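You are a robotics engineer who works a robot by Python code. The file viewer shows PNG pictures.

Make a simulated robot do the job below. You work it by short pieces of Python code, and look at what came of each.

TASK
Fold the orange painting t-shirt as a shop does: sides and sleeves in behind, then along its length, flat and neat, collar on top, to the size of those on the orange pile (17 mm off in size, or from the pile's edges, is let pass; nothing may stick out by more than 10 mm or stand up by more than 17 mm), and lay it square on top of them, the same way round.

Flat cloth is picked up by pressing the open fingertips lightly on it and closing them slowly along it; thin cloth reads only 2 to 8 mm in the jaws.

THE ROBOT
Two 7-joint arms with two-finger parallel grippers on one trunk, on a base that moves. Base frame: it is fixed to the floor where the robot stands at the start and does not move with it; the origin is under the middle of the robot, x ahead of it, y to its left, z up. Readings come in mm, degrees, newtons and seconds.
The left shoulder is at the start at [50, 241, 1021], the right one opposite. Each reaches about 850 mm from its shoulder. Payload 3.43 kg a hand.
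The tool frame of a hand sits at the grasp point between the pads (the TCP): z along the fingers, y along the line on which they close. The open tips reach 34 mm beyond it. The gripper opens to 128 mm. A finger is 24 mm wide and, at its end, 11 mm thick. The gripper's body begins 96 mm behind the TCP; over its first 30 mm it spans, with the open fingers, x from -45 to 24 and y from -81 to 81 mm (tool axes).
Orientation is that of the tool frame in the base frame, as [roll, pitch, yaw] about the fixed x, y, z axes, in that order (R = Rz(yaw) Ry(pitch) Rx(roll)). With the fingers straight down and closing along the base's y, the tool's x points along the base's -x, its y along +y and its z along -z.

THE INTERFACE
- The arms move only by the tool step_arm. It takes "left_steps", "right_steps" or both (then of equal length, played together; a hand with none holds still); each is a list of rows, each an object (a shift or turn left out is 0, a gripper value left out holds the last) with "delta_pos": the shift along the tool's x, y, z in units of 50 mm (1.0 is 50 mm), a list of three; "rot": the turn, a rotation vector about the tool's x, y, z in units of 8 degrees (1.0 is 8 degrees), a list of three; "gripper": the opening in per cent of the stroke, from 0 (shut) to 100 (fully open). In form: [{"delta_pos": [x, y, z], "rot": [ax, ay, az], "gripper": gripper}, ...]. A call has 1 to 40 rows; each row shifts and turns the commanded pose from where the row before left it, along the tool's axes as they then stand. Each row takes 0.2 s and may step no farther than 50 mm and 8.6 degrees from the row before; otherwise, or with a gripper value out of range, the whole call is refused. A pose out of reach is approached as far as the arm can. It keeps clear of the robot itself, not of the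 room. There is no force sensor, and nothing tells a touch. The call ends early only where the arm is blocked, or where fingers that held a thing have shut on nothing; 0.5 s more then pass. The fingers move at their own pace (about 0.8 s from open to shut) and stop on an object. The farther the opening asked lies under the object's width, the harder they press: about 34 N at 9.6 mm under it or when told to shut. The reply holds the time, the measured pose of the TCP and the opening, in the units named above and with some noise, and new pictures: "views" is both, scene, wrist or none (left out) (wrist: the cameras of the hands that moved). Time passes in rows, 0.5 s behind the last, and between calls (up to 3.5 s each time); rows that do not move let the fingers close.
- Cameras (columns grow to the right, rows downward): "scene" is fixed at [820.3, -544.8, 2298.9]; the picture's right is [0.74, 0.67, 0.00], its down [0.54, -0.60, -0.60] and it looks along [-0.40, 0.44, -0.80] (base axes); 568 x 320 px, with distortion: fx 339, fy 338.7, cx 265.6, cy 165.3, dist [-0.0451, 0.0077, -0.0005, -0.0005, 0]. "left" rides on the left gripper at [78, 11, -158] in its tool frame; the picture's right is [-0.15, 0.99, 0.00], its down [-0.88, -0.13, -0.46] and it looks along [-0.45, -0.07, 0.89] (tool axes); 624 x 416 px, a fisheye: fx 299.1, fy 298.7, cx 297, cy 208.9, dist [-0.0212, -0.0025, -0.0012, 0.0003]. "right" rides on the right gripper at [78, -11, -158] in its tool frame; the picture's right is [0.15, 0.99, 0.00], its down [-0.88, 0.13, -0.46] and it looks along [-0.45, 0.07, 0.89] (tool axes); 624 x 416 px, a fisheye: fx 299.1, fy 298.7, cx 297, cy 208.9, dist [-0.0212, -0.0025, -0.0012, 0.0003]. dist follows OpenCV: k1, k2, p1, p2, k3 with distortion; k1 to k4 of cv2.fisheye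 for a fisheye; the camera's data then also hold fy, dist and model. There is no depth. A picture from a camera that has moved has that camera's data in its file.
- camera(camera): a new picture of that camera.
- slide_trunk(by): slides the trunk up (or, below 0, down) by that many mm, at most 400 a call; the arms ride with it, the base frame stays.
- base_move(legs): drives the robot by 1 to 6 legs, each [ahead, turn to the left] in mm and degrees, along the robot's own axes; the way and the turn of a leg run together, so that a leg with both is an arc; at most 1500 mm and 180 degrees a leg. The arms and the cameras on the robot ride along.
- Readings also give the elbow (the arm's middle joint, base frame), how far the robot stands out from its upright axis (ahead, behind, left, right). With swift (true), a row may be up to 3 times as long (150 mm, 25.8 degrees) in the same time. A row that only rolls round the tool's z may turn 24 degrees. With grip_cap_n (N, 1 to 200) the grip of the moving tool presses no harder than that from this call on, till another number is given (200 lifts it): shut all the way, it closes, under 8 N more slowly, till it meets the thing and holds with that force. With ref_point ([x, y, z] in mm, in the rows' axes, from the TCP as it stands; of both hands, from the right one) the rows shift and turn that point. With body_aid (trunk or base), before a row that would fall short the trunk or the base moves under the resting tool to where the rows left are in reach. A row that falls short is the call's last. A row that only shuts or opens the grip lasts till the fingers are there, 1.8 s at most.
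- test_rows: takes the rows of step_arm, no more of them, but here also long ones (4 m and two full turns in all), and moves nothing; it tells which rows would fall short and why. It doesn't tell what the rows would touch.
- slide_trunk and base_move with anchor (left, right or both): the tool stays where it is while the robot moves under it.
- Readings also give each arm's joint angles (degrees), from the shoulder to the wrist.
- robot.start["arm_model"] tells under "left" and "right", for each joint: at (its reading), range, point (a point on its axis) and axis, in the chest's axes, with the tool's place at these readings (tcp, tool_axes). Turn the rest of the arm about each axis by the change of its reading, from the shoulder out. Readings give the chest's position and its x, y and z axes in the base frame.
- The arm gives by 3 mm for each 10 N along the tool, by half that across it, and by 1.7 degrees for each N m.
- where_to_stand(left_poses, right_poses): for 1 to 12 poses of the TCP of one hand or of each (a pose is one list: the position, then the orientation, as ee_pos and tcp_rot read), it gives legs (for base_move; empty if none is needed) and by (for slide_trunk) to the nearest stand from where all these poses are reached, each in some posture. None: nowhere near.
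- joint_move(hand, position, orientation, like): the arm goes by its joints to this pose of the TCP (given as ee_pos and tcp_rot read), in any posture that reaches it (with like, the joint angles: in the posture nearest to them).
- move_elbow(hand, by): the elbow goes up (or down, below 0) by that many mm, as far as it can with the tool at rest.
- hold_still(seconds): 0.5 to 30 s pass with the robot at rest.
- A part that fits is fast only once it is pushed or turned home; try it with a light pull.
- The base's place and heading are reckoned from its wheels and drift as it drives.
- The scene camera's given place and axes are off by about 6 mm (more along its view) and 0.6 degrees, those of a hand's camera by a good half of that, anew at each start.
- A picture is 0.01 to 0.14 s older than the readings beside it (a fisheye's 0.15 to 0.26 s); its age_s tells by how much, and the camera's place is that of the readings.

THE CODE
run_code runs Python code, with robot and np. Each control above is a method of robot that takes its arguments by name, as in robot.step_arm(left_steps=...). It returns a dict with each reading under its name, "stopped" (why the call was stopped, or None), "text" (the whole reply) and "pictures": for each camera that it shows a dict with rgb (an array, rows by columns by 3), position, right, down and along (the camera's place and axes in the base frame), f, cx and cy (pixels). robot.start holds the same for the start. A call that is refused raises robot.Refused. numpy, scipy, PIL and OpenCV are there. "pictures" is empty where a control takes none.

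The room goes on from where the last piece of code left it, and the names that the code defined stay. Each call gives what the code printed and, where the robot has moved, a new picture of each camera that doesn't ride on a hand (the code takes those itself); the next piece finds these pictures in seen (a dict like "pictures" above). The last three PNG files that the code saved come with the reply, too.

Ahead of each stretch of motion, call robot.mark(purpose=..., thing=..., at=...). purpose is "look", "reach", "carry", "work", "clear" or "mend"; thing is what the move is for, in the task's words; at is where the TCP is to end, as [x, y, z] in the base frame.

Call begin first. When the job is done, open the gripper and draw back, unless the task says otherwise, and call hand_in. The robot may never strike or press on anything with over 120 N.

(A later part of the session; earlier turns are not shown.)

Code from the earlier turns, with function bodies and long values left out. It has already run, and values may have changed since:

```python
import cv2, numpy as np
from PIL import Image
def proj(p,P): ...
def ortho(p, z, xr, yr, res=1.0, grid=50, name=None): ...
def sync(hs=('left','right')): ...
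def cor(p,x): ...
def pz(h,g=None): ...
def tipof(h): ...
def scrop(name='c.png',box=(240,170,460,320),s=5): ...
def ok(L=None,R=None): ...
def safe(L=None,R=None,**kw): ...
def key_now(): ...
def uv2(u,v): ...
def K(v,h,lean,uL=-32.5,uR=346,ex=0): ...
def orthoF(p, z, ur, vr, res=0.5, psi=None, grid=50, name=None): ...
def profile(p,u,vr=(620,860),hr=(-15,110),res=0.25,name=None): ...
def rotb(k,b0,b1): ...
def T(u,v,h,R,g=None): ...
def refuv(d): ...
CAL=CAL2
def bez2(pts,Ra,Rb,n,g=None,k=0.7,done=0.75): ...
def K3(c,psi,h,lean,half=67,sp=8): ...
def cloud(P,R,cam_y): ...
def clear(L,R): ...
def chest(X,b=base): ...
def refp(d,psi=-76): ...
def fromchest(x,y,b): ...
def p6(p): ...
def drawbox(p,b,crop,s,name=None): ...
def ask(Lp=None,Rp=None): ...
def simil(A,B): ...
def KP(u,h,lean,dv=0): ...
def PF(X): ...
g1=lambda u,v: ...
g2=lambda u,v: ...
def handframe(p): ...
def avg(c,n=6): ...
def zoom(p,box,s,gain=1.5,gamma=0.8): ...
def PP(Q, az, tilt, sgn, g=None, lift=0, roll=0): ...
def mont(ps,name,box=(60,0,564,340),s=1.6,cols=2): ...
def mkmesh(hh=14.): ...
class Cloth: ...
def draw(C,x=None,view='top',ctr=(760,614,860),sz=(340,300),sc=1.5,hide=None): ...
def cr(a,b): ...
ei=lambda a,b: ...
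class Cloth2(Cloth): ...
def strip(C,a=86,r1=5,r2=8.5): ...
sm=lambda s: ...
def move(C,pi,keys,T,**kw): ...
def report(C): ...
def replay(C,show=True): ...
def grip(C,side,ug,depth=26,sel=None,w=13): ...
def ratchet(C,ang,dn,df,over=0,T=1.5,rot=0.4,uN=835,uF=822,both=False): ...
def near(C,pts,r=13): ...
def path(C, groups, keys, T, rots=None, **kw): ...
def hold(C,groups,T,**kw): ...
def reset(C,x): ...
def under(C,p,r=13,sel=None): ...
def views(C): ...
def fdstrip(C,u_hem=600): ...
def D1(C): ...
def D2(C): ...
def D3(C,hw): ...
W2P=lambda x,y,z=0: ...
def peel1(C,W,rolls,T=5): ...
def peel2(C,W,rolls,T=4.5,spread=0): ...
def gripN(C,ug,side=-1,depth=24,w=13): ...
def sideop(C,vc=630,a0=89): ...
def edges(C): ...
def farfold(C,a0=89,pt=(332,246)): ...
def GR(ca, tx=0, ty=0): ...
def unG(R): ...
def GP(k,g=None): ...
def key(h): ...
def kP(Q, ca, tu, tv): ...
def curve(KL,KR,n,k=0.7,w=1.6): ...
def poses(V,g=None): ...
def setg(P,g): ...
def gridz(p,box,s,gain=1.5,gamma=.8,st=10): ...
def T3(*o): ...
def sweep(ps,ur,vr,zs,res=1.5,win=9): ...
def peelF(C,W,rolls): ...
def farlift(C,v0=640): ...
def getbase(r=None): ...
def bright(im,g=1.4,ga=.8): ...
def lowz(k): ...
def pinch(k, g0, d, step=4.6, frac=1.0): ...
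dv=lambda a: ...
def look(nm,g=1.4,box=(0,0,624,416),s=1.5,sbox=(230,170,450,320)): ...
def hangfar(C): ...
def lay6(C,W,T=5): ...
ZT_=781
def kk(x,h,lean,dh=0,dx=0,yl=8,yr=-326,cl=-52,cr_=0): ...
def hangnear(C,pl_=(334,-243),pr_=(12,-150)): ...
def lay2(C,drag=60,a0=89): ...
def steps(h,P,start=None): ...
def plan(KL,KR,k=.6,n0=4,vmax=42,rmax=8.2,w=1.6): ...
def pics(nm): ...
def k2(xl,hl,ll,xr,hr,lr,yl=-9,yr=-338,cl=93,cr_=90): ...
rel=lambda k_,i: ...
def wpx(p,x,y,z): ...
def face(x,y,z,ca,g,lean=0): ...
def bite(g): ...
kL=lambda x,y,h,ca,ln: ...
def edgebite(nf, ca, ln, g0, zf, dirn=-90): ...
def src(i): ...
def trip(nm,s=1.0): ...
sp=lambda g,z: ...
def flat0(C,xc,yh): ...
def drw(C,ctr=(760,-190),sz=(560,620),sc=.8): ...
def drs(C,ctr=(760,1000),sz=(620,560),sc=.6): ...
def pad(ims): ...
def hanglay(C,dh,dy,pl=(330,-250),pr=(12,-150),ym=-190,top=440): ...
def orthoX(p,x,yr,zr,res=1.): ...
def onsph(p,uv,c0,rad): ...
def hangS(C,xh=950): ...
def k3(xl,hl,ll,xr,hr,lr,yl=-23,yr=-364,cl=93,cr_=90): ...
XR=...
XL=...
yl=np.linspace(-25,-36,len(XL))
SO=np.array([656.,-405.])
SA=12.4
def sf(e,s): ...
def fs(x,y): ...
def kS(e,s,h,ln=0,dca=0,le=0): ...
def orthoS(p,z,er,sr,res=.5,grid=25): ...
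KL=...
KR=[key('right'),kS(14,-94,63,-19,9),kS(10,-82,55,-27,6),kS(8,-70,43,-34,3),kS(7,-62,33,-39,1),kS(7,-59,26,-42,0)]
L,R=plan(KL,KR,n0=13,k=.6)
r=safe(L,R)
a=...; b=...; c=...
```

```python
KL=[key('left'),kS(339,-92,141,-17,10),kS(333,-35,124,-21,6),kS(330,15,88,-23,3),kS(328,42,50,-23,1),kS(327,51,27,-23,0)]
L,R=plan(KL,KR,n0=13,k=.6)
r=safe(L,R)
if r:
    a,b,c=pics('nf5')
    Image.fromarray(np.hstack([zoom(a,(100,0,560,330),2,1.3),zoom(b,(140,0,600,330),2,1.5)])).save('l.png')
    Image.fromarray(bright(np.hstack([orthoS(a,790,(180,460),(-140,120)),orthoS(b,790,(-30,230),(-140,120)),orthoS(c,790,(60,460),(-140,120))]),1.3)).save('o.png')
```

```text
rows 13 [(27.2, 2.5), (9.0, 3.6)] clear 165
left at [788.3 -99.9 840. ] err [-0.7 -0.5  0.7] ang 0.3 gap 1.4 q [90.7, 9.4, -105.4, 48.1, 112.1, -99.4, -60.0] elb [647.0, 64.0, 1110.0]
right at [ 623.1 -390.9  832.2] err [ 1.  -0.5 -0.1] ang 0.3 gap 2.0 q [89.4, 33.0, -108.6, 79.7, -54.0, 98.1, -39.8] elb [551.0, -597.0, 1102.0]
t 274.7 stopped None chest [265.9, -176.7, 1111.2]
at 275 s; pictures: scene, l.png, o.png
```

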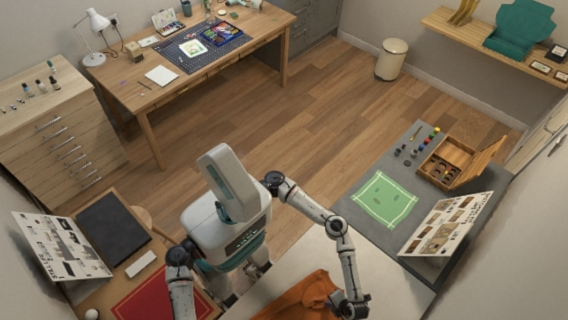

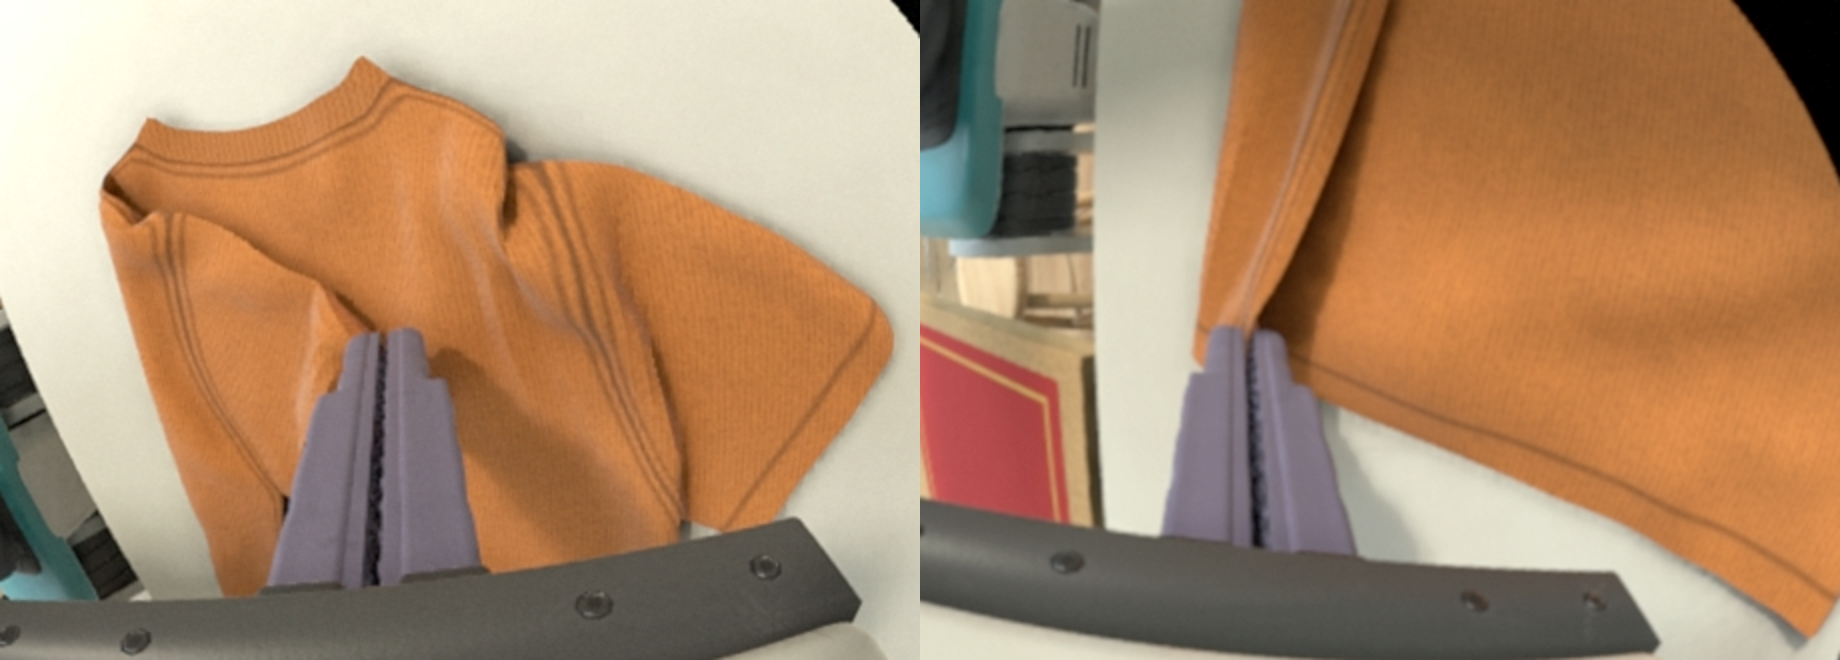

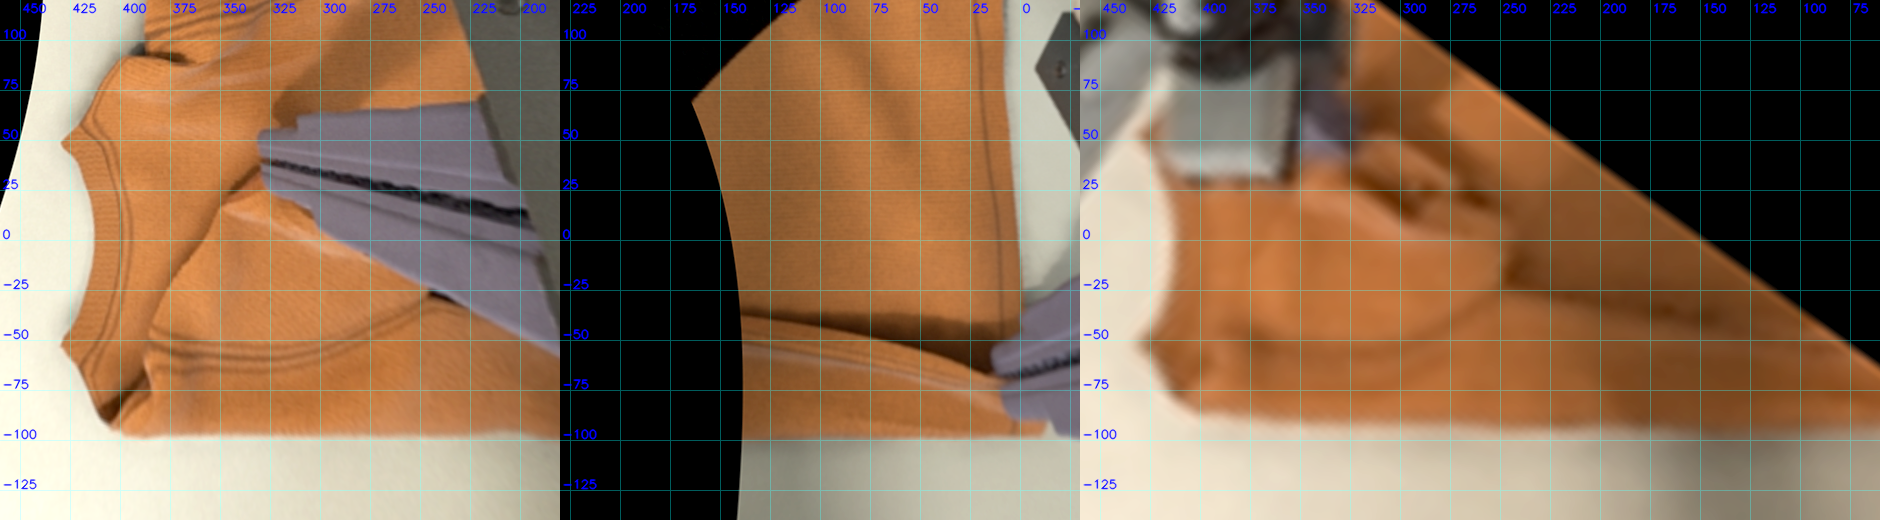

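```python
def release(k,gs,side):
    # opens with the finger on `side` (+1: along tool y) staying put
    R_=GR(*k[3:6]); return [GP(k+np.r_[-side*R_[:,1]*(g-3)/2,0,0,0],g) for g in gs], k+np.r_[-side*R_[:,1]*(gs[-1]-3)/2,0,0,0]
kl=kS(326,64,18,-19,0); kr=kS(8,-45,19,-39,0)
print(GR(*kl[3:6])[:,1],GR(*kr[3:6])[:,1])
L1,R1=plan([key('left'),kl],[key('right'),kr],n0=4,k=.7)
sd=lambda k:1 if GR(*k[3:6])[2,1]<0 else -1
L2,kl2=release(kl,(14,24,24),sd(kl)); R2,kr2=release(kr,(14,24,24),sd(kr))
u_=np.r_[sf(0,1)-SO,0,0,0,0]; up=np.array([0,0,1.,0,0,0])
KL=[kl2,kl2+18*u_+16*up,kS(328,150,66,-4,4),kS(330,198,66,11,9)]
KR=[kr2,kr2+24*u_+12*up,kS(10,60,62,-20,0),kS(10,145,58,0,0)]
L3,R3=plan(KL,KR,n0=10,k=.6)
robot.mark(purpose='work',thing='near side and sleeve of the orange t-shirt, folded in',at=[799.,-102.,831.])
r=safe(L1+L2,R1+R2)
if r:
    robot.mark(purpose='reach',thing='far sleeve tip and hem corner of the orange t-shirt',at=[938.,-130.,816.])
    g_=list(np.interp(np.arange(len(L3)),[2,len(L3)-2],[24,34]))
    r=safe(setg(L3,g_),setg(R3,g_))
    a,b,c=pics('nf6')
    Image.fromarray(np.hstack([zoom(a,(0,0,460,330),2,1.3),zoom(b,(0,0,460,330),2,1.5)])).save('l.png')
    Image.fromarray(bright(np.hstack([orthoS(a,788,(150,460),(-120,270),.55),orthoS(b,788,(-40,230),(-120,270),.55),orthoS(c,790,(60,460),(-120,270),.55)]),1.3)).save('o.png')
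```

```text
[ 0.9 -0.2 -0.3] [ 0.8 -0.2 -0.6]
rows 4 [(4.4, 1.3), (4.5, 1.0)] clear 162
rows 10 [(22.4, 5.9), (23.5, 7.3)] clear 160
left at [ 789.  -100.9  834.7] err [-0.6 -0.3  0.1] ang 0.1 gap 24.5 q [91.8, 12.6, -106.2, 55.3, 111.1, -94.1, -56.8] elb [646.0, 81.0, 1116.0]
right at [ 627.6 -391.3  833. ] err [ 0.9 -0.9 -0. ] ang 0.2 gap 24.1 q [91.9, 33.5, -110.8, 81.7, -54.2, 95.1, -39.6] elb [549.0, -599.0, 1113.0]
t 276.7 stopped None chest [265.9, -176.7, 1111.7]
left at [ 912.7 -124.3  880.8] err [-1.2 -0.5  0.4] ang 0.2 gap 32.3 q [98.2, 12.6, -107.6, 54.9, 99.6, -72.7, -47.0] elb [644.0, 82.0, 1149.0]
right at [ 801.2 -427.1  872.7] err [ 1.4 -0.7 -0.3] ang 0.4 gap 35.4 q [100.9, 31.3, -108.8, 75.5, -77.2, 79.8, -41.2] elb [552.0, -589.0, 1157.0]
t 279.3 stopped None chest [265.9, -176.7, 1111.3]
at 279 s; pictures: scene, l.png, o.png
```

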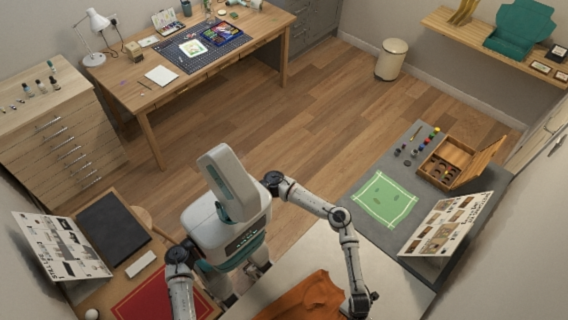

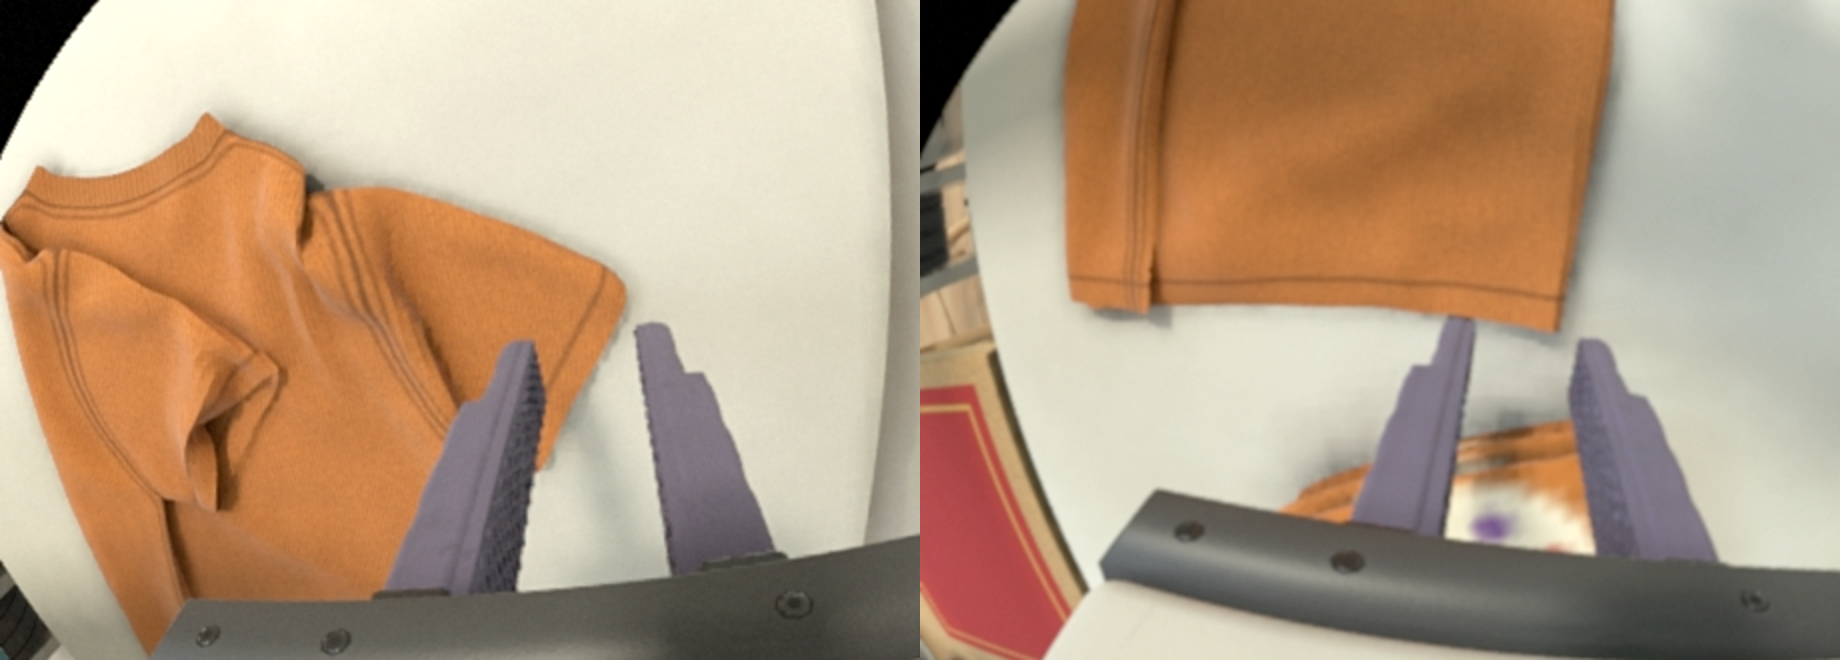

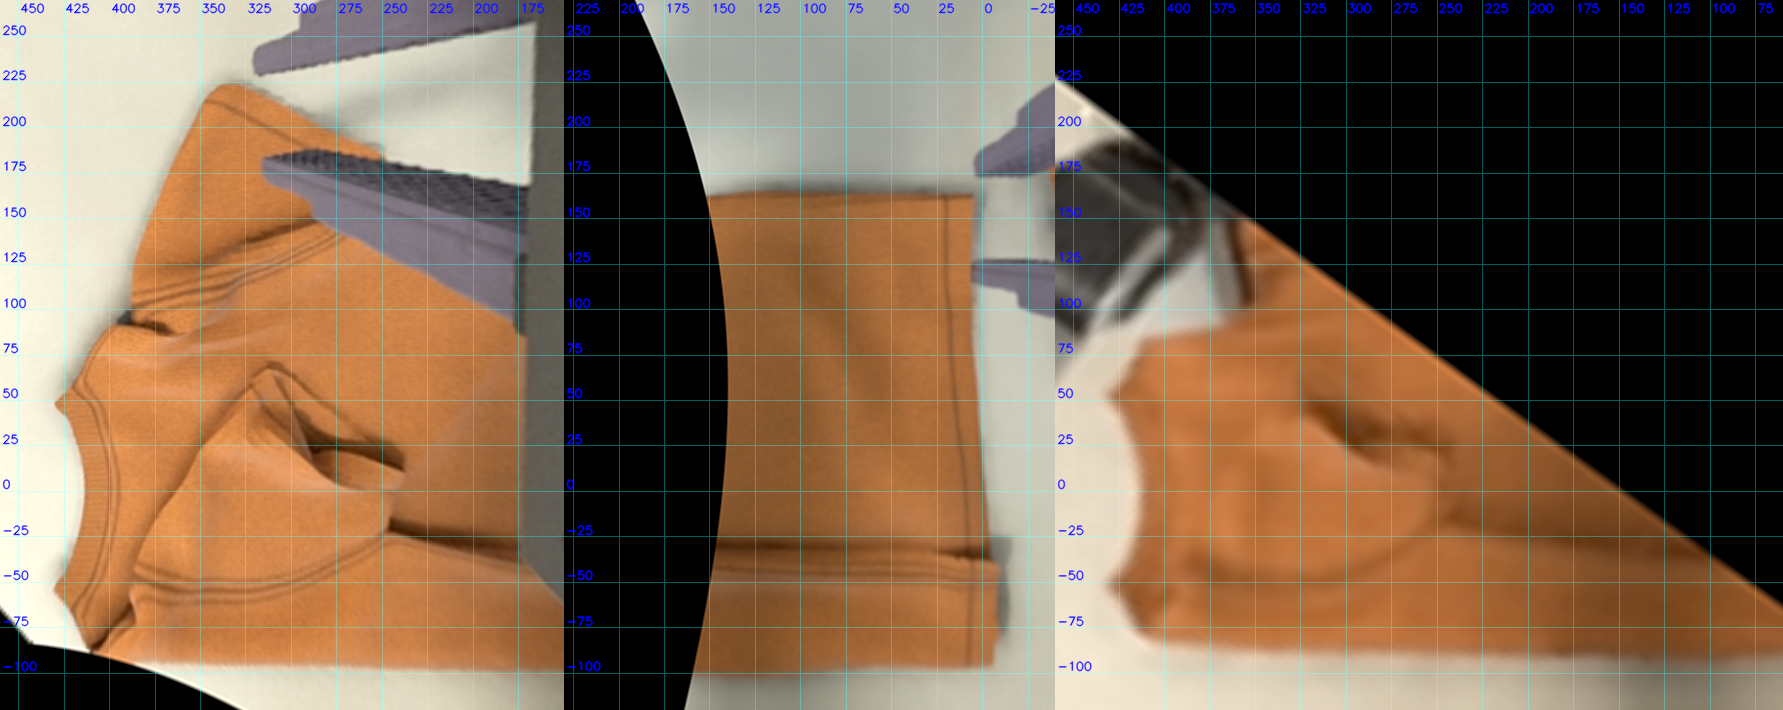

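```python
a=cor(avg('left',8),CAL['left']); b=cor(avg('right',8),CAL['right'])
Image.fromarray(np.hstack([gridz(a,(60,130,180,280),6,1.4,.85,20),gridz(a,(220,90,340,240),6,1.4,.85,20)])).save('l.png')
Image.fromarray(gridz(b,(230,60,370,200),6,1.6,.85,20)).save('s.png'); print(a['position'],b['position'])
```

```text
[ 901.5  -42.2 1031.8] [ 806.8 -348.3 1032.5]
at 279 s; pictures: l.png, s.png
```

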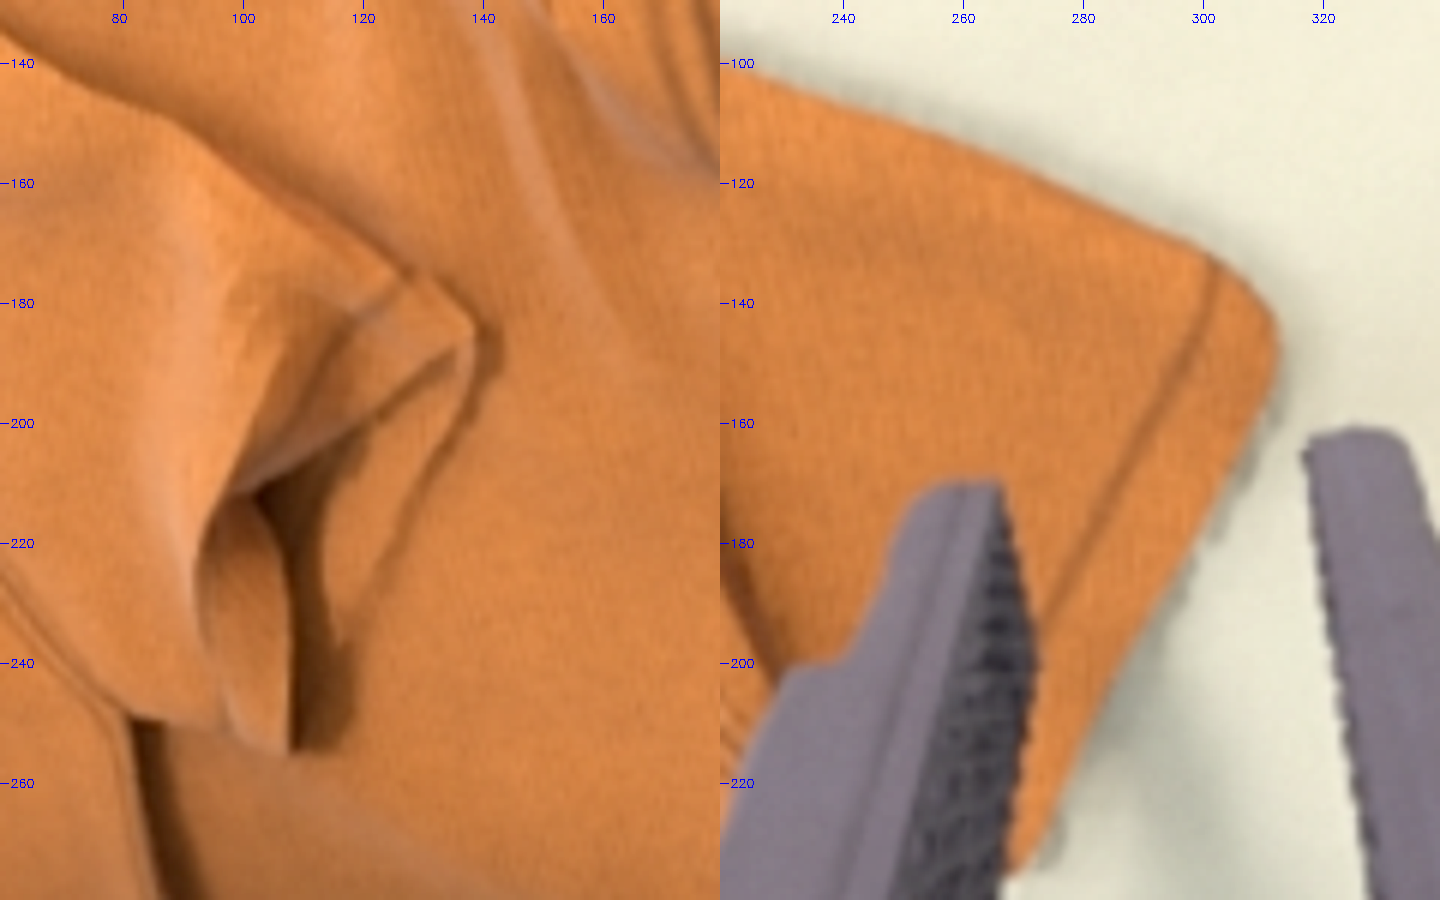

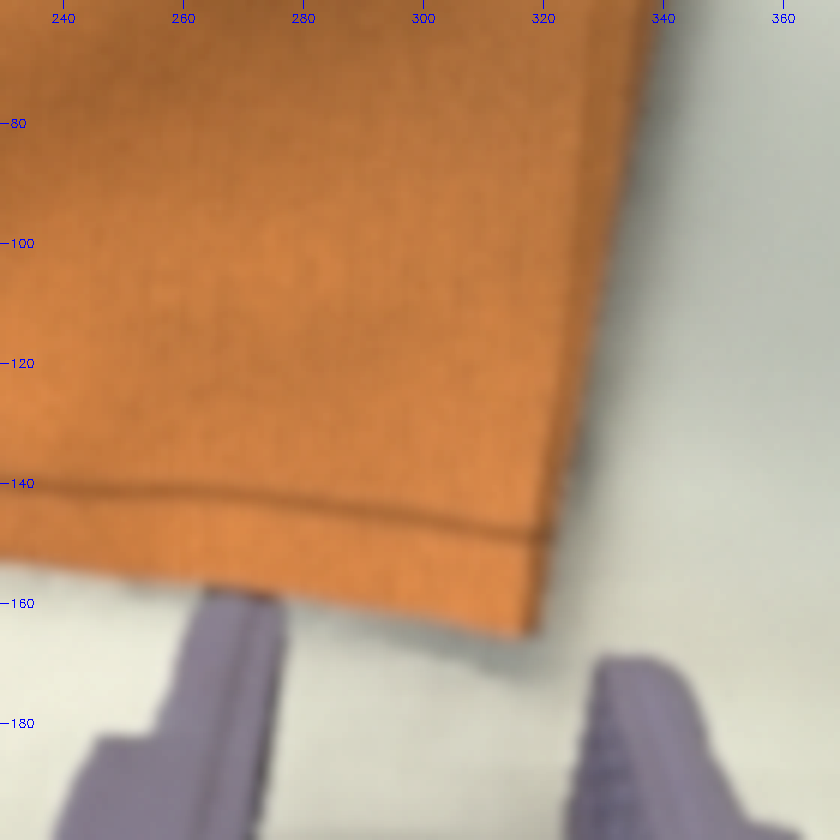

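```python
r=robot.base_move(legs=[[0,-12]],anchor='both'); LAST=r; print(r['stopped'],r['text'][:400]); base=getbase(); print(base)
print(key('left'),key('right')); sync(); print(key('left'),key('right'))
a,b,c=pics('ff0')
Image.fromarray(bright(np.hstack([orthoS(a,786,(240,440),(60,260),.3),orthoS(b,786,(-30,140),(60,260),.3)]),1.35)).save('o.png')
```

```text
None t: 282.2
left_ee_pos: [913.5, -127.1, 881.1]
left_tcp_rot: [169.1, 1.4, 86.1]
left_finger_gap: 32.3
left_joint angles: [102.4, 33.9, -110.8, 74.5, 95.9, -71.8, -37.1]
left_elbow: [682.0, 112.0, 1162.0]
right_ee_pos: [799.7, -429.2, 872.6]
right_tcp_rot: [-179.9, 0.0, 77.4]
right_finger_gap: 35.4
right_joint angles: [97.0, 10.1, -105.4, 55.9, -76.1, 82.4, -50.6]
right_elbow: [525.0, -546.0, 1144.0]
(265.9, -176.8, -17.128426298003237)
[ 920.2 -125.2  847.    86.6   10.7   -2.4] [ 799.8 -426.4  839.    77.6   -0.    -0. ]
[ 919.9 -128.4  847.7   86.2   10.8   -2.1] [ 799.6 -429.2  838.6   77.4   -0.1    0. ]
at 282 s; pictures: scene, o.png
```

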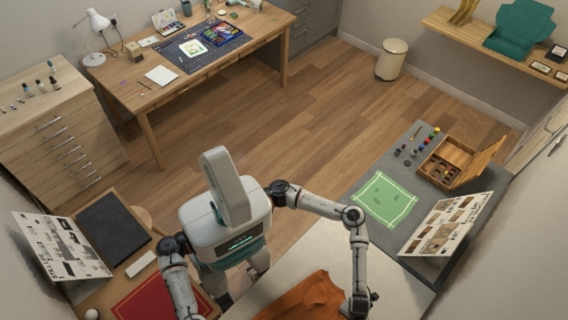

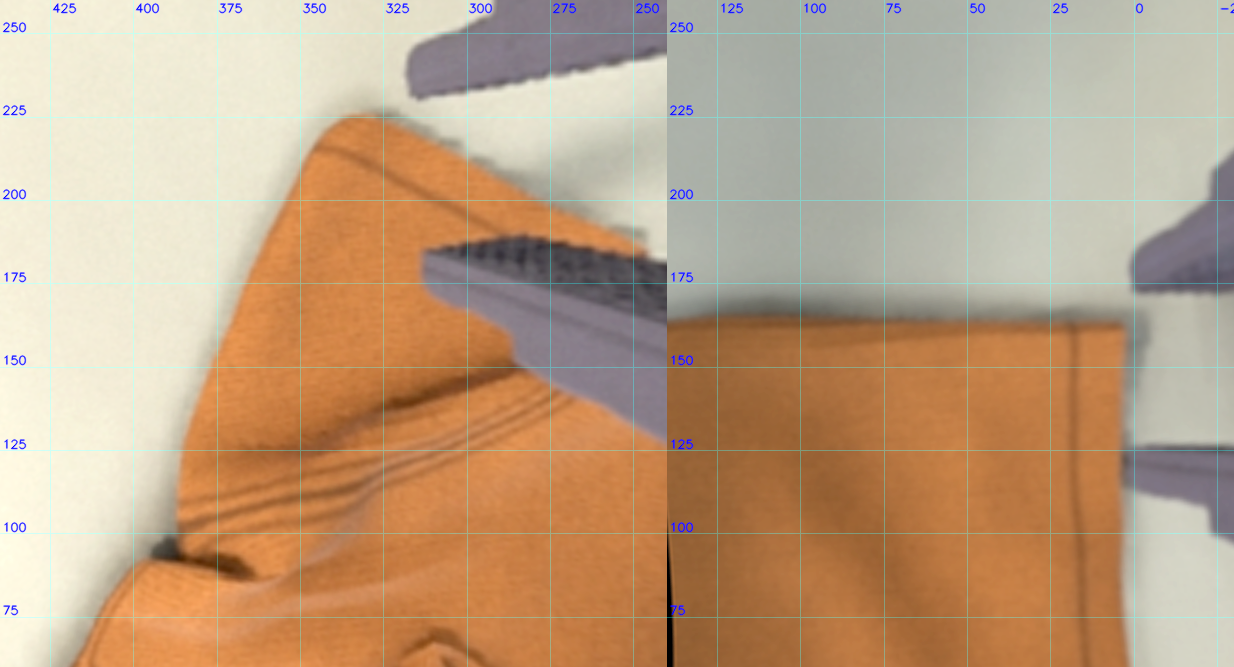

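```python
def biteS(e,sn,g,zf,ln=-1.5,dca=0):
    # near finger's inner face stays at (e,sn); zf: height of the far fingertip
    a_=np.radians(dca); return kS(e+np.sin(a_)*g/2,sn+np.cos(a_)*g/2,zf-ZT_+g/2*np.sin(np.radians(-ln)),ln,dca)
bl=lambda g:biteS(329,201,g,782.0); br=lambda g:biteS(17,138,g,782.0)
L,R=plan([key('left'),bl(32)+[0,0,28,0,0,0],bl(32)],[key('right'),br(32)+[0,0,26,0,0,0],br(32)],n0=8,k=.9)
cl=lambda f:[GP(f(g),g) for g in (27,22,17,12,7)]+[GP(f(4),0),GP(f(3)+[0,0,.5,0,0,0],0)]
L2,R2=plan([bl(3)+[0,0,.5,0,0,0],kS(329,203,20,2),kS(329,200,50,6)],[br(3)+[0,0,.5,0,0,0],kS(17,138,11,2),kS(16,134,25,6)],n0=5,k=.6)
r=safe(setg(L,32)+cl(bl)+setg(L2,0),setg(R,32)+cl(br)+setg(R2,0))
if r:
    a,b,c=pics('ff1')
    Image.fromarray(np.hstack([zoom(a,(100,20,400,280),3,1.4),zoom(b,(130,0,430,260),3,1.6)])).save('l.png')
```

```text
rows 8 [(13.1, 4.6), (11.8, 0.4)] clear 159
rows 5 [(12.9, 2.0), (6.7, 2.0)] clear 163
left at [ 918.3 -126.1  865.3] err [-0.2 -0.2  0.5] ang 0.1 gap 2.4 q [99.2, 30.5, -109.8, 65.6, 100.0, -74.9, -51.9] elb [688.0, 92.9, 1149.0]
right at [ 786.5 -417.7  839.5] err [-0.3 -0.3 -0.3] ang 0.3 gap 2.7 q [96.6, 14.7, -108.5, 70.2, -82.5, 72.7, -40.4] elb [515.0, -569.0, 1140.0]
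t 286.6 stopped None chest [265.8, -176.8, 1111.6]
at 287 s; pictures: scene, l.png
```

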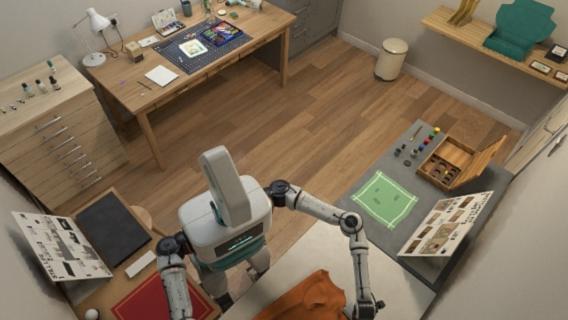

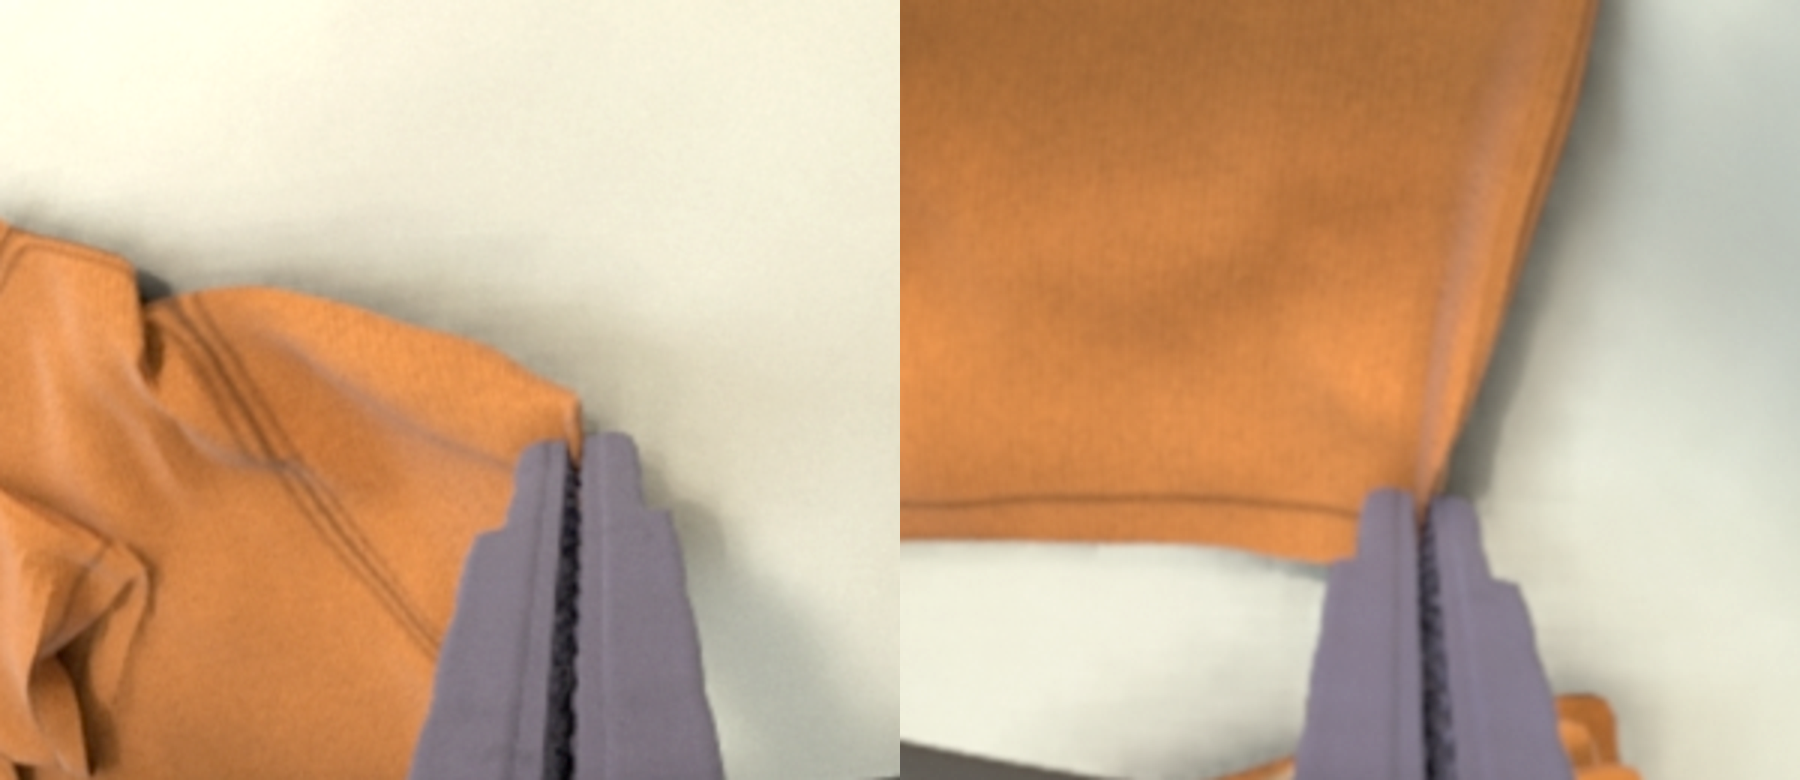

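```python
KL=[key('left'),kS(323,180,103,11),kS(317,142,148,16),kS(314,102,168,20)]
KR=[key('right'),kS(16,126,38,12),kS(16,114,49,18),kS(16,100,55,23)]
L,R=plan(KL,KR,n0=8,k=.6)
robot.mark(purpose='work',thing='far side and sleeve of the orange t-shirt, folded in',at=[665.,-85.,835.])
r=safe(L,R)
if r:
    a,b,c=pics('ff2')
    Image.fromarray(np.hstack([zoom(a,(40,40,400,300),2.6,1.4),zoom(b,(40,0,400,260),2.6,1.6)])).save('l.png')
    Image.fromarray(bright(np.hstack([orthoS(a,788,(180,460),(-120,160)),orthoS(b,788,(-30,230),(-120,160)),orthoS(c,790,(60,460),(-120,160))]),1.3)).save('o.png')
```

```text
rows 8 [(27.8, 2.3), (8.4, 2.7)] clear 151
left at [ 812.3 -117.7  980.8] err [ 0.6  0.  -0.1] ang 0.2 gap 2.4 q [117.8, 47.5, -107.7, 109.3, 90.2, -78.3, -24.6] elb [640.0, 186.0, 1211.0]
right at [ 745.1 -408.1  867.6] err [ 1.  -0.1  0.3] ang 0.4 gap 2.7 q [104.8, 24.7, -113.0, 101.8, -103.0, 64.4, -13.2] elb [479.0, -613.0, 1178.0]
t 289.0 stopped None chest [266.0, -176.8, 1111.8]
at 289 s; pictures: scene, l.png, o.png
```

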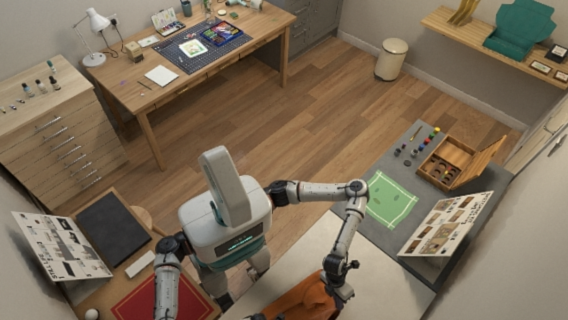

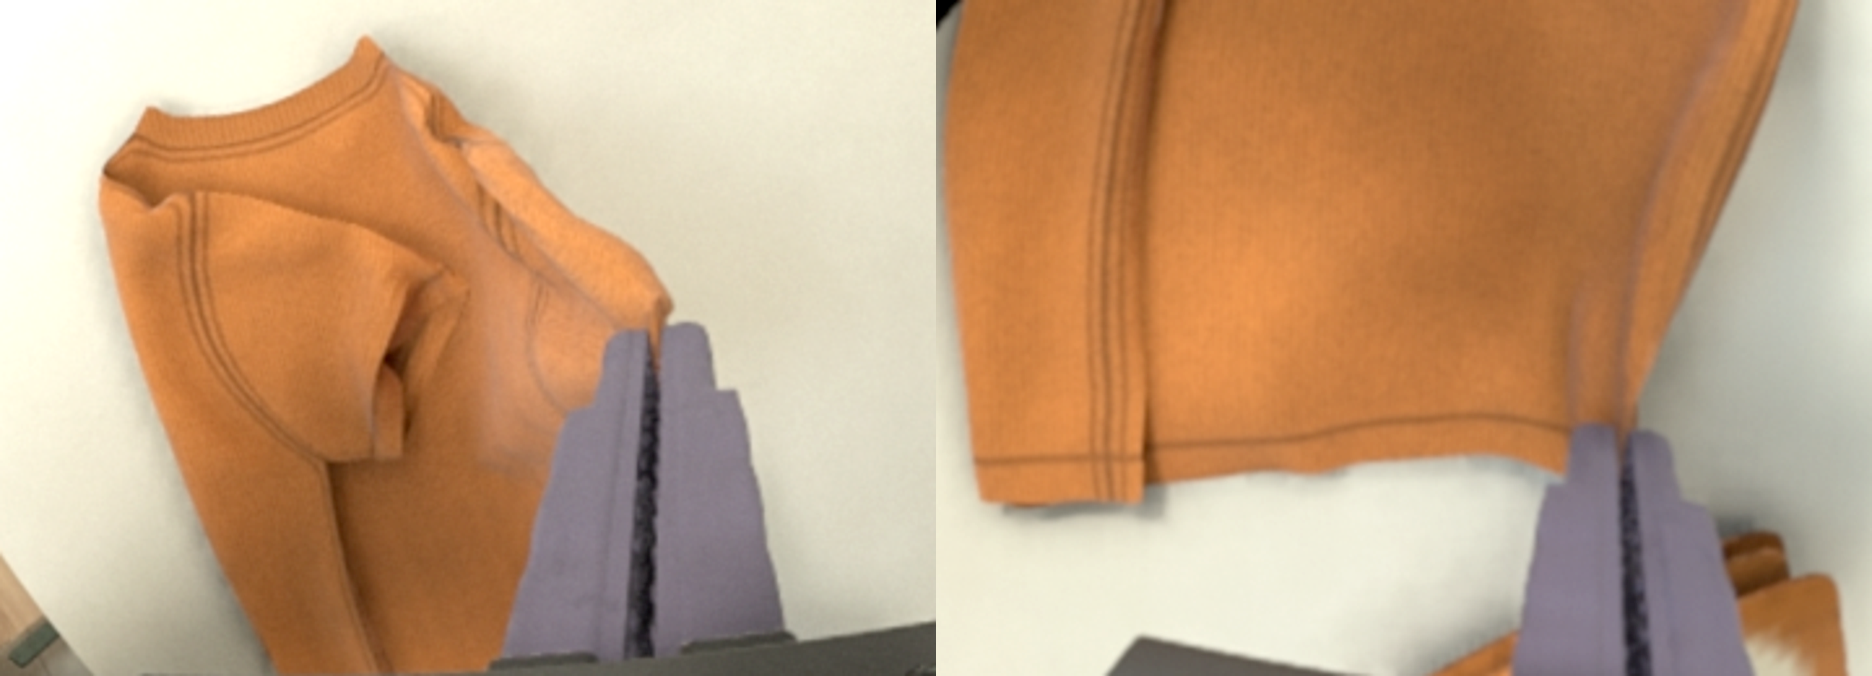

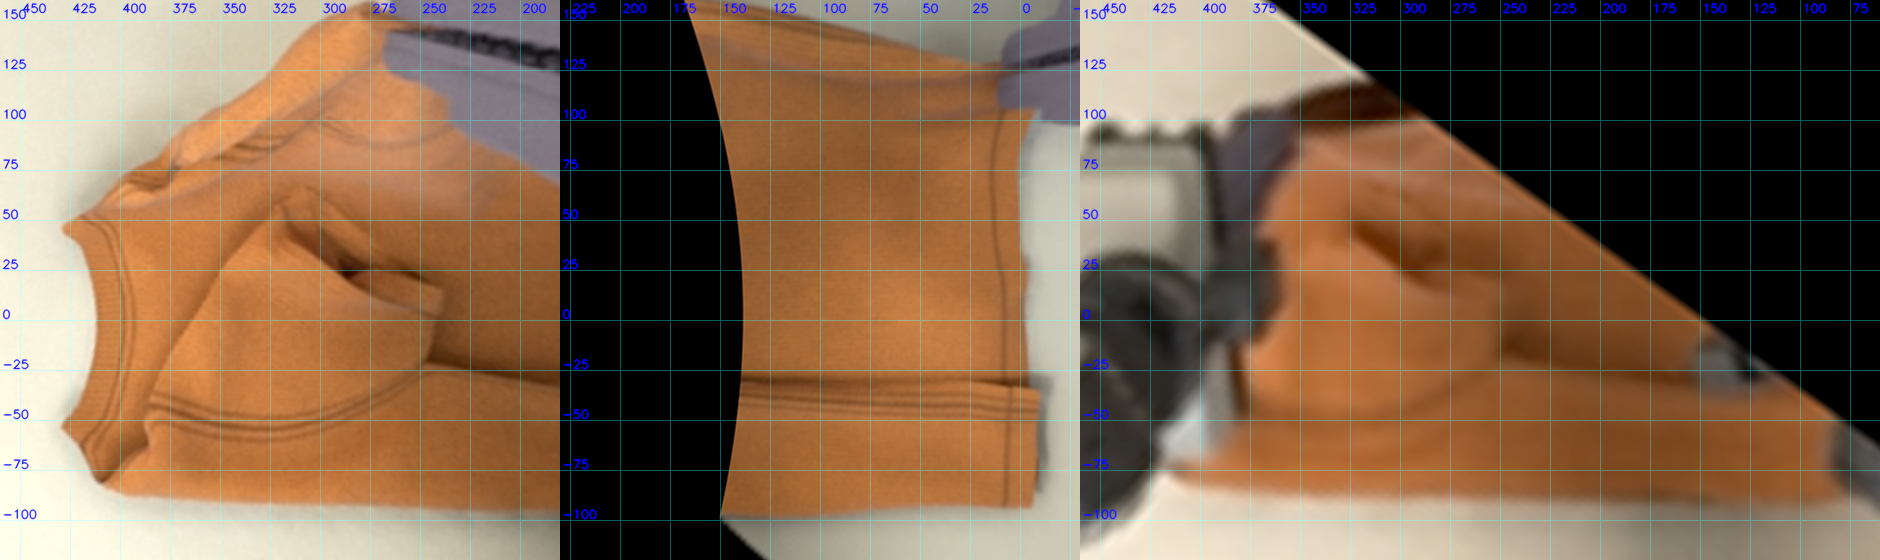

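```python
a=cor(avg('left',10),CAL['left'])
Image.fromarray(gridz(a,(160,40,320,190),7,1.3,.95,20)).save('l.png'); print(a['position'],fs(*a['position'][:2]))
Image.fromarray(zoom(c,(290,255,370,320),11,1.3)).save('s.png')
```

```text
[ 789.3  -34.  1130. ] [391.   50.5]
at 289 s; pictures: l.png, s.png
```

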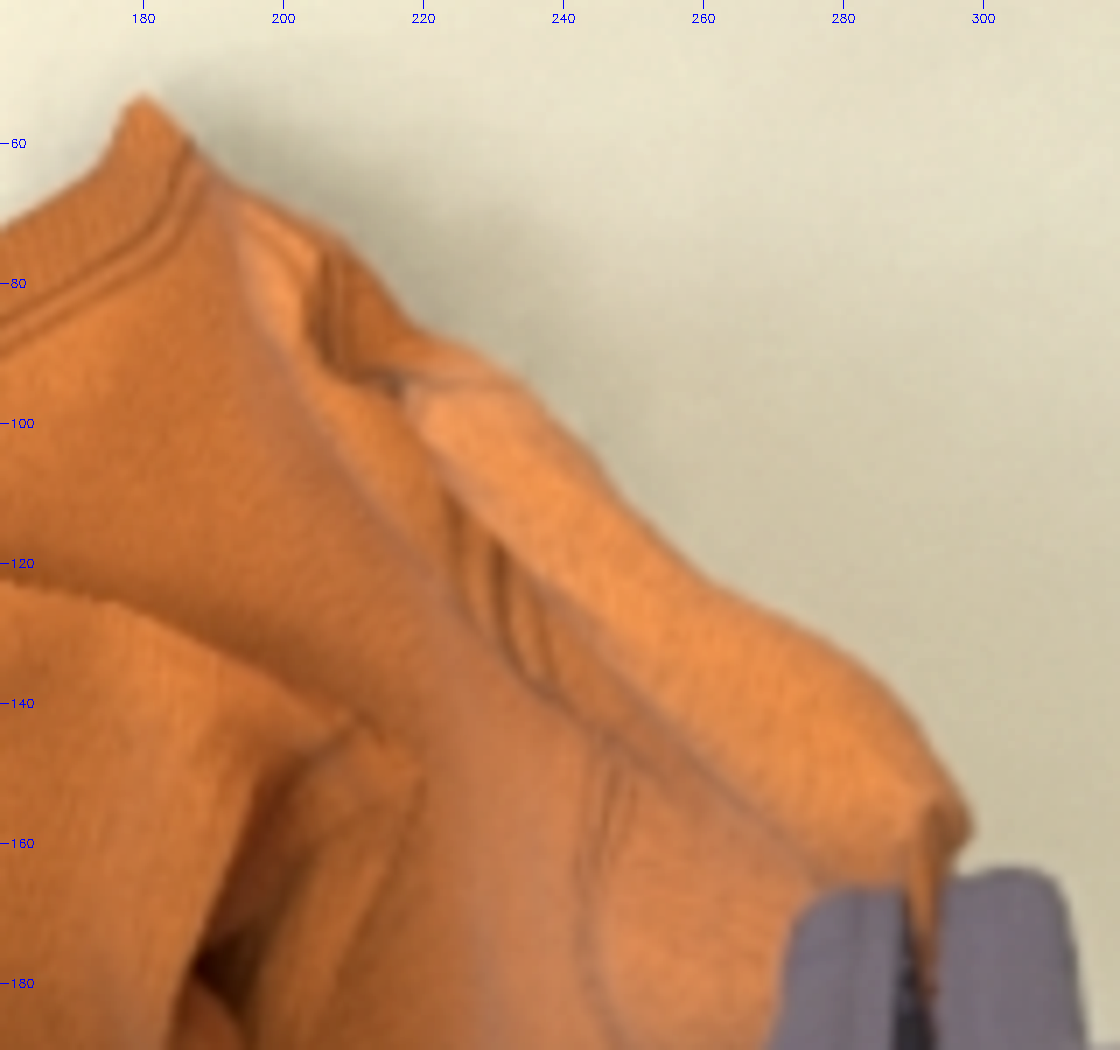

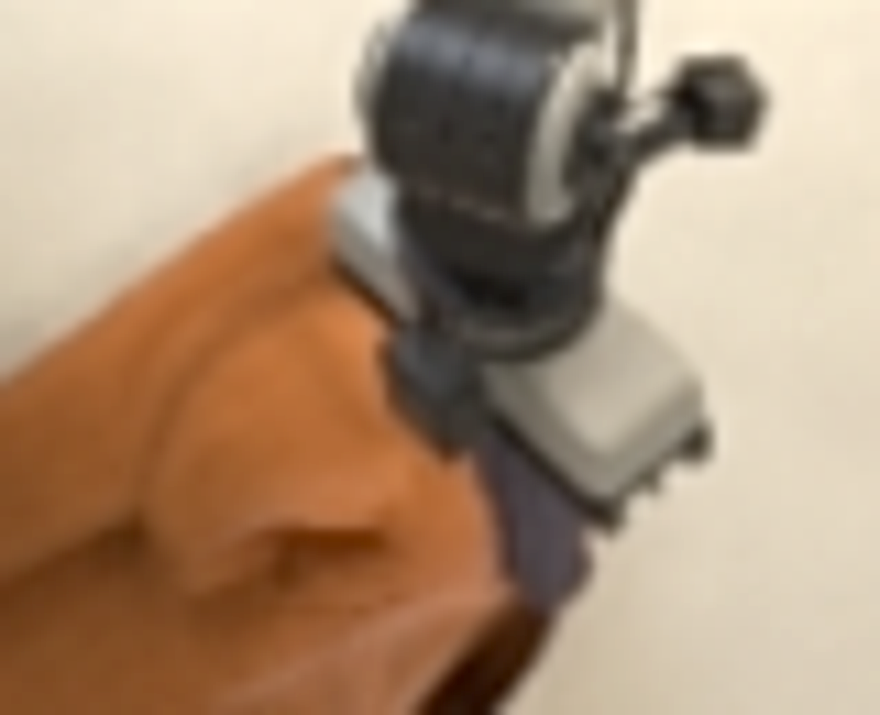

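```python
KL=[key('left'),kS(314,96,144,20),kS(314,62,125,19),kS(315,18,92,17),kS(315,-16,56,14),kS(315,-28,34,13)]
KR=[key('right'),kS(15,94,52,26),kS(14,82,47,30),kS(14,68,39,35),kS(13,58,30,39),kS(13,54,25,40)]
L,R=plan(KL,KR,n0=13,k=.6)
r=safe(L,R)
if r:
    a,b,c=pics('ff3')
    Image.fromarray(np.hstack([zoom(a,(100,0,480,300),2.4,1.4),zoom(b,(60,0,440,300),2.4,1.6)])).save('l.png')
    Image.fromarray(bright(np.hstack([orthoS(a,792,(180,460),(-130,130)),orthoS(b,790,(-30,230),(-130,130)),orthoS(c,792,(60,460),(-130,130))]),1.3)).save('o.png')
```

```text
rows 13 [(19.6, 1.2), (7.1, 1.8)] clear 144
left at [688.2 -89.  847.8] err [-0.6  0.7 -0.3] ang 0.1 gap 2.4 q [107.6, 53.6, -117.4, 133.1, 75.2, -72.0, -4.0] elb [638.0, 211.0, 1163.9]
right at [ 690.4 -399.3  831.8] err [ 0.2 -0.1 -0.2] ang 0.3 gap 2.7 q [99.8, 27.4, -121.1, 124.4, -140.9, 70.6, 19.2] elb [473.0, -626.0, 1150.0]
t 292.2 stopped None chest [265.9, -176.7, 1112.4]
at 294 s; pictures: scene, l.png, o.png
```

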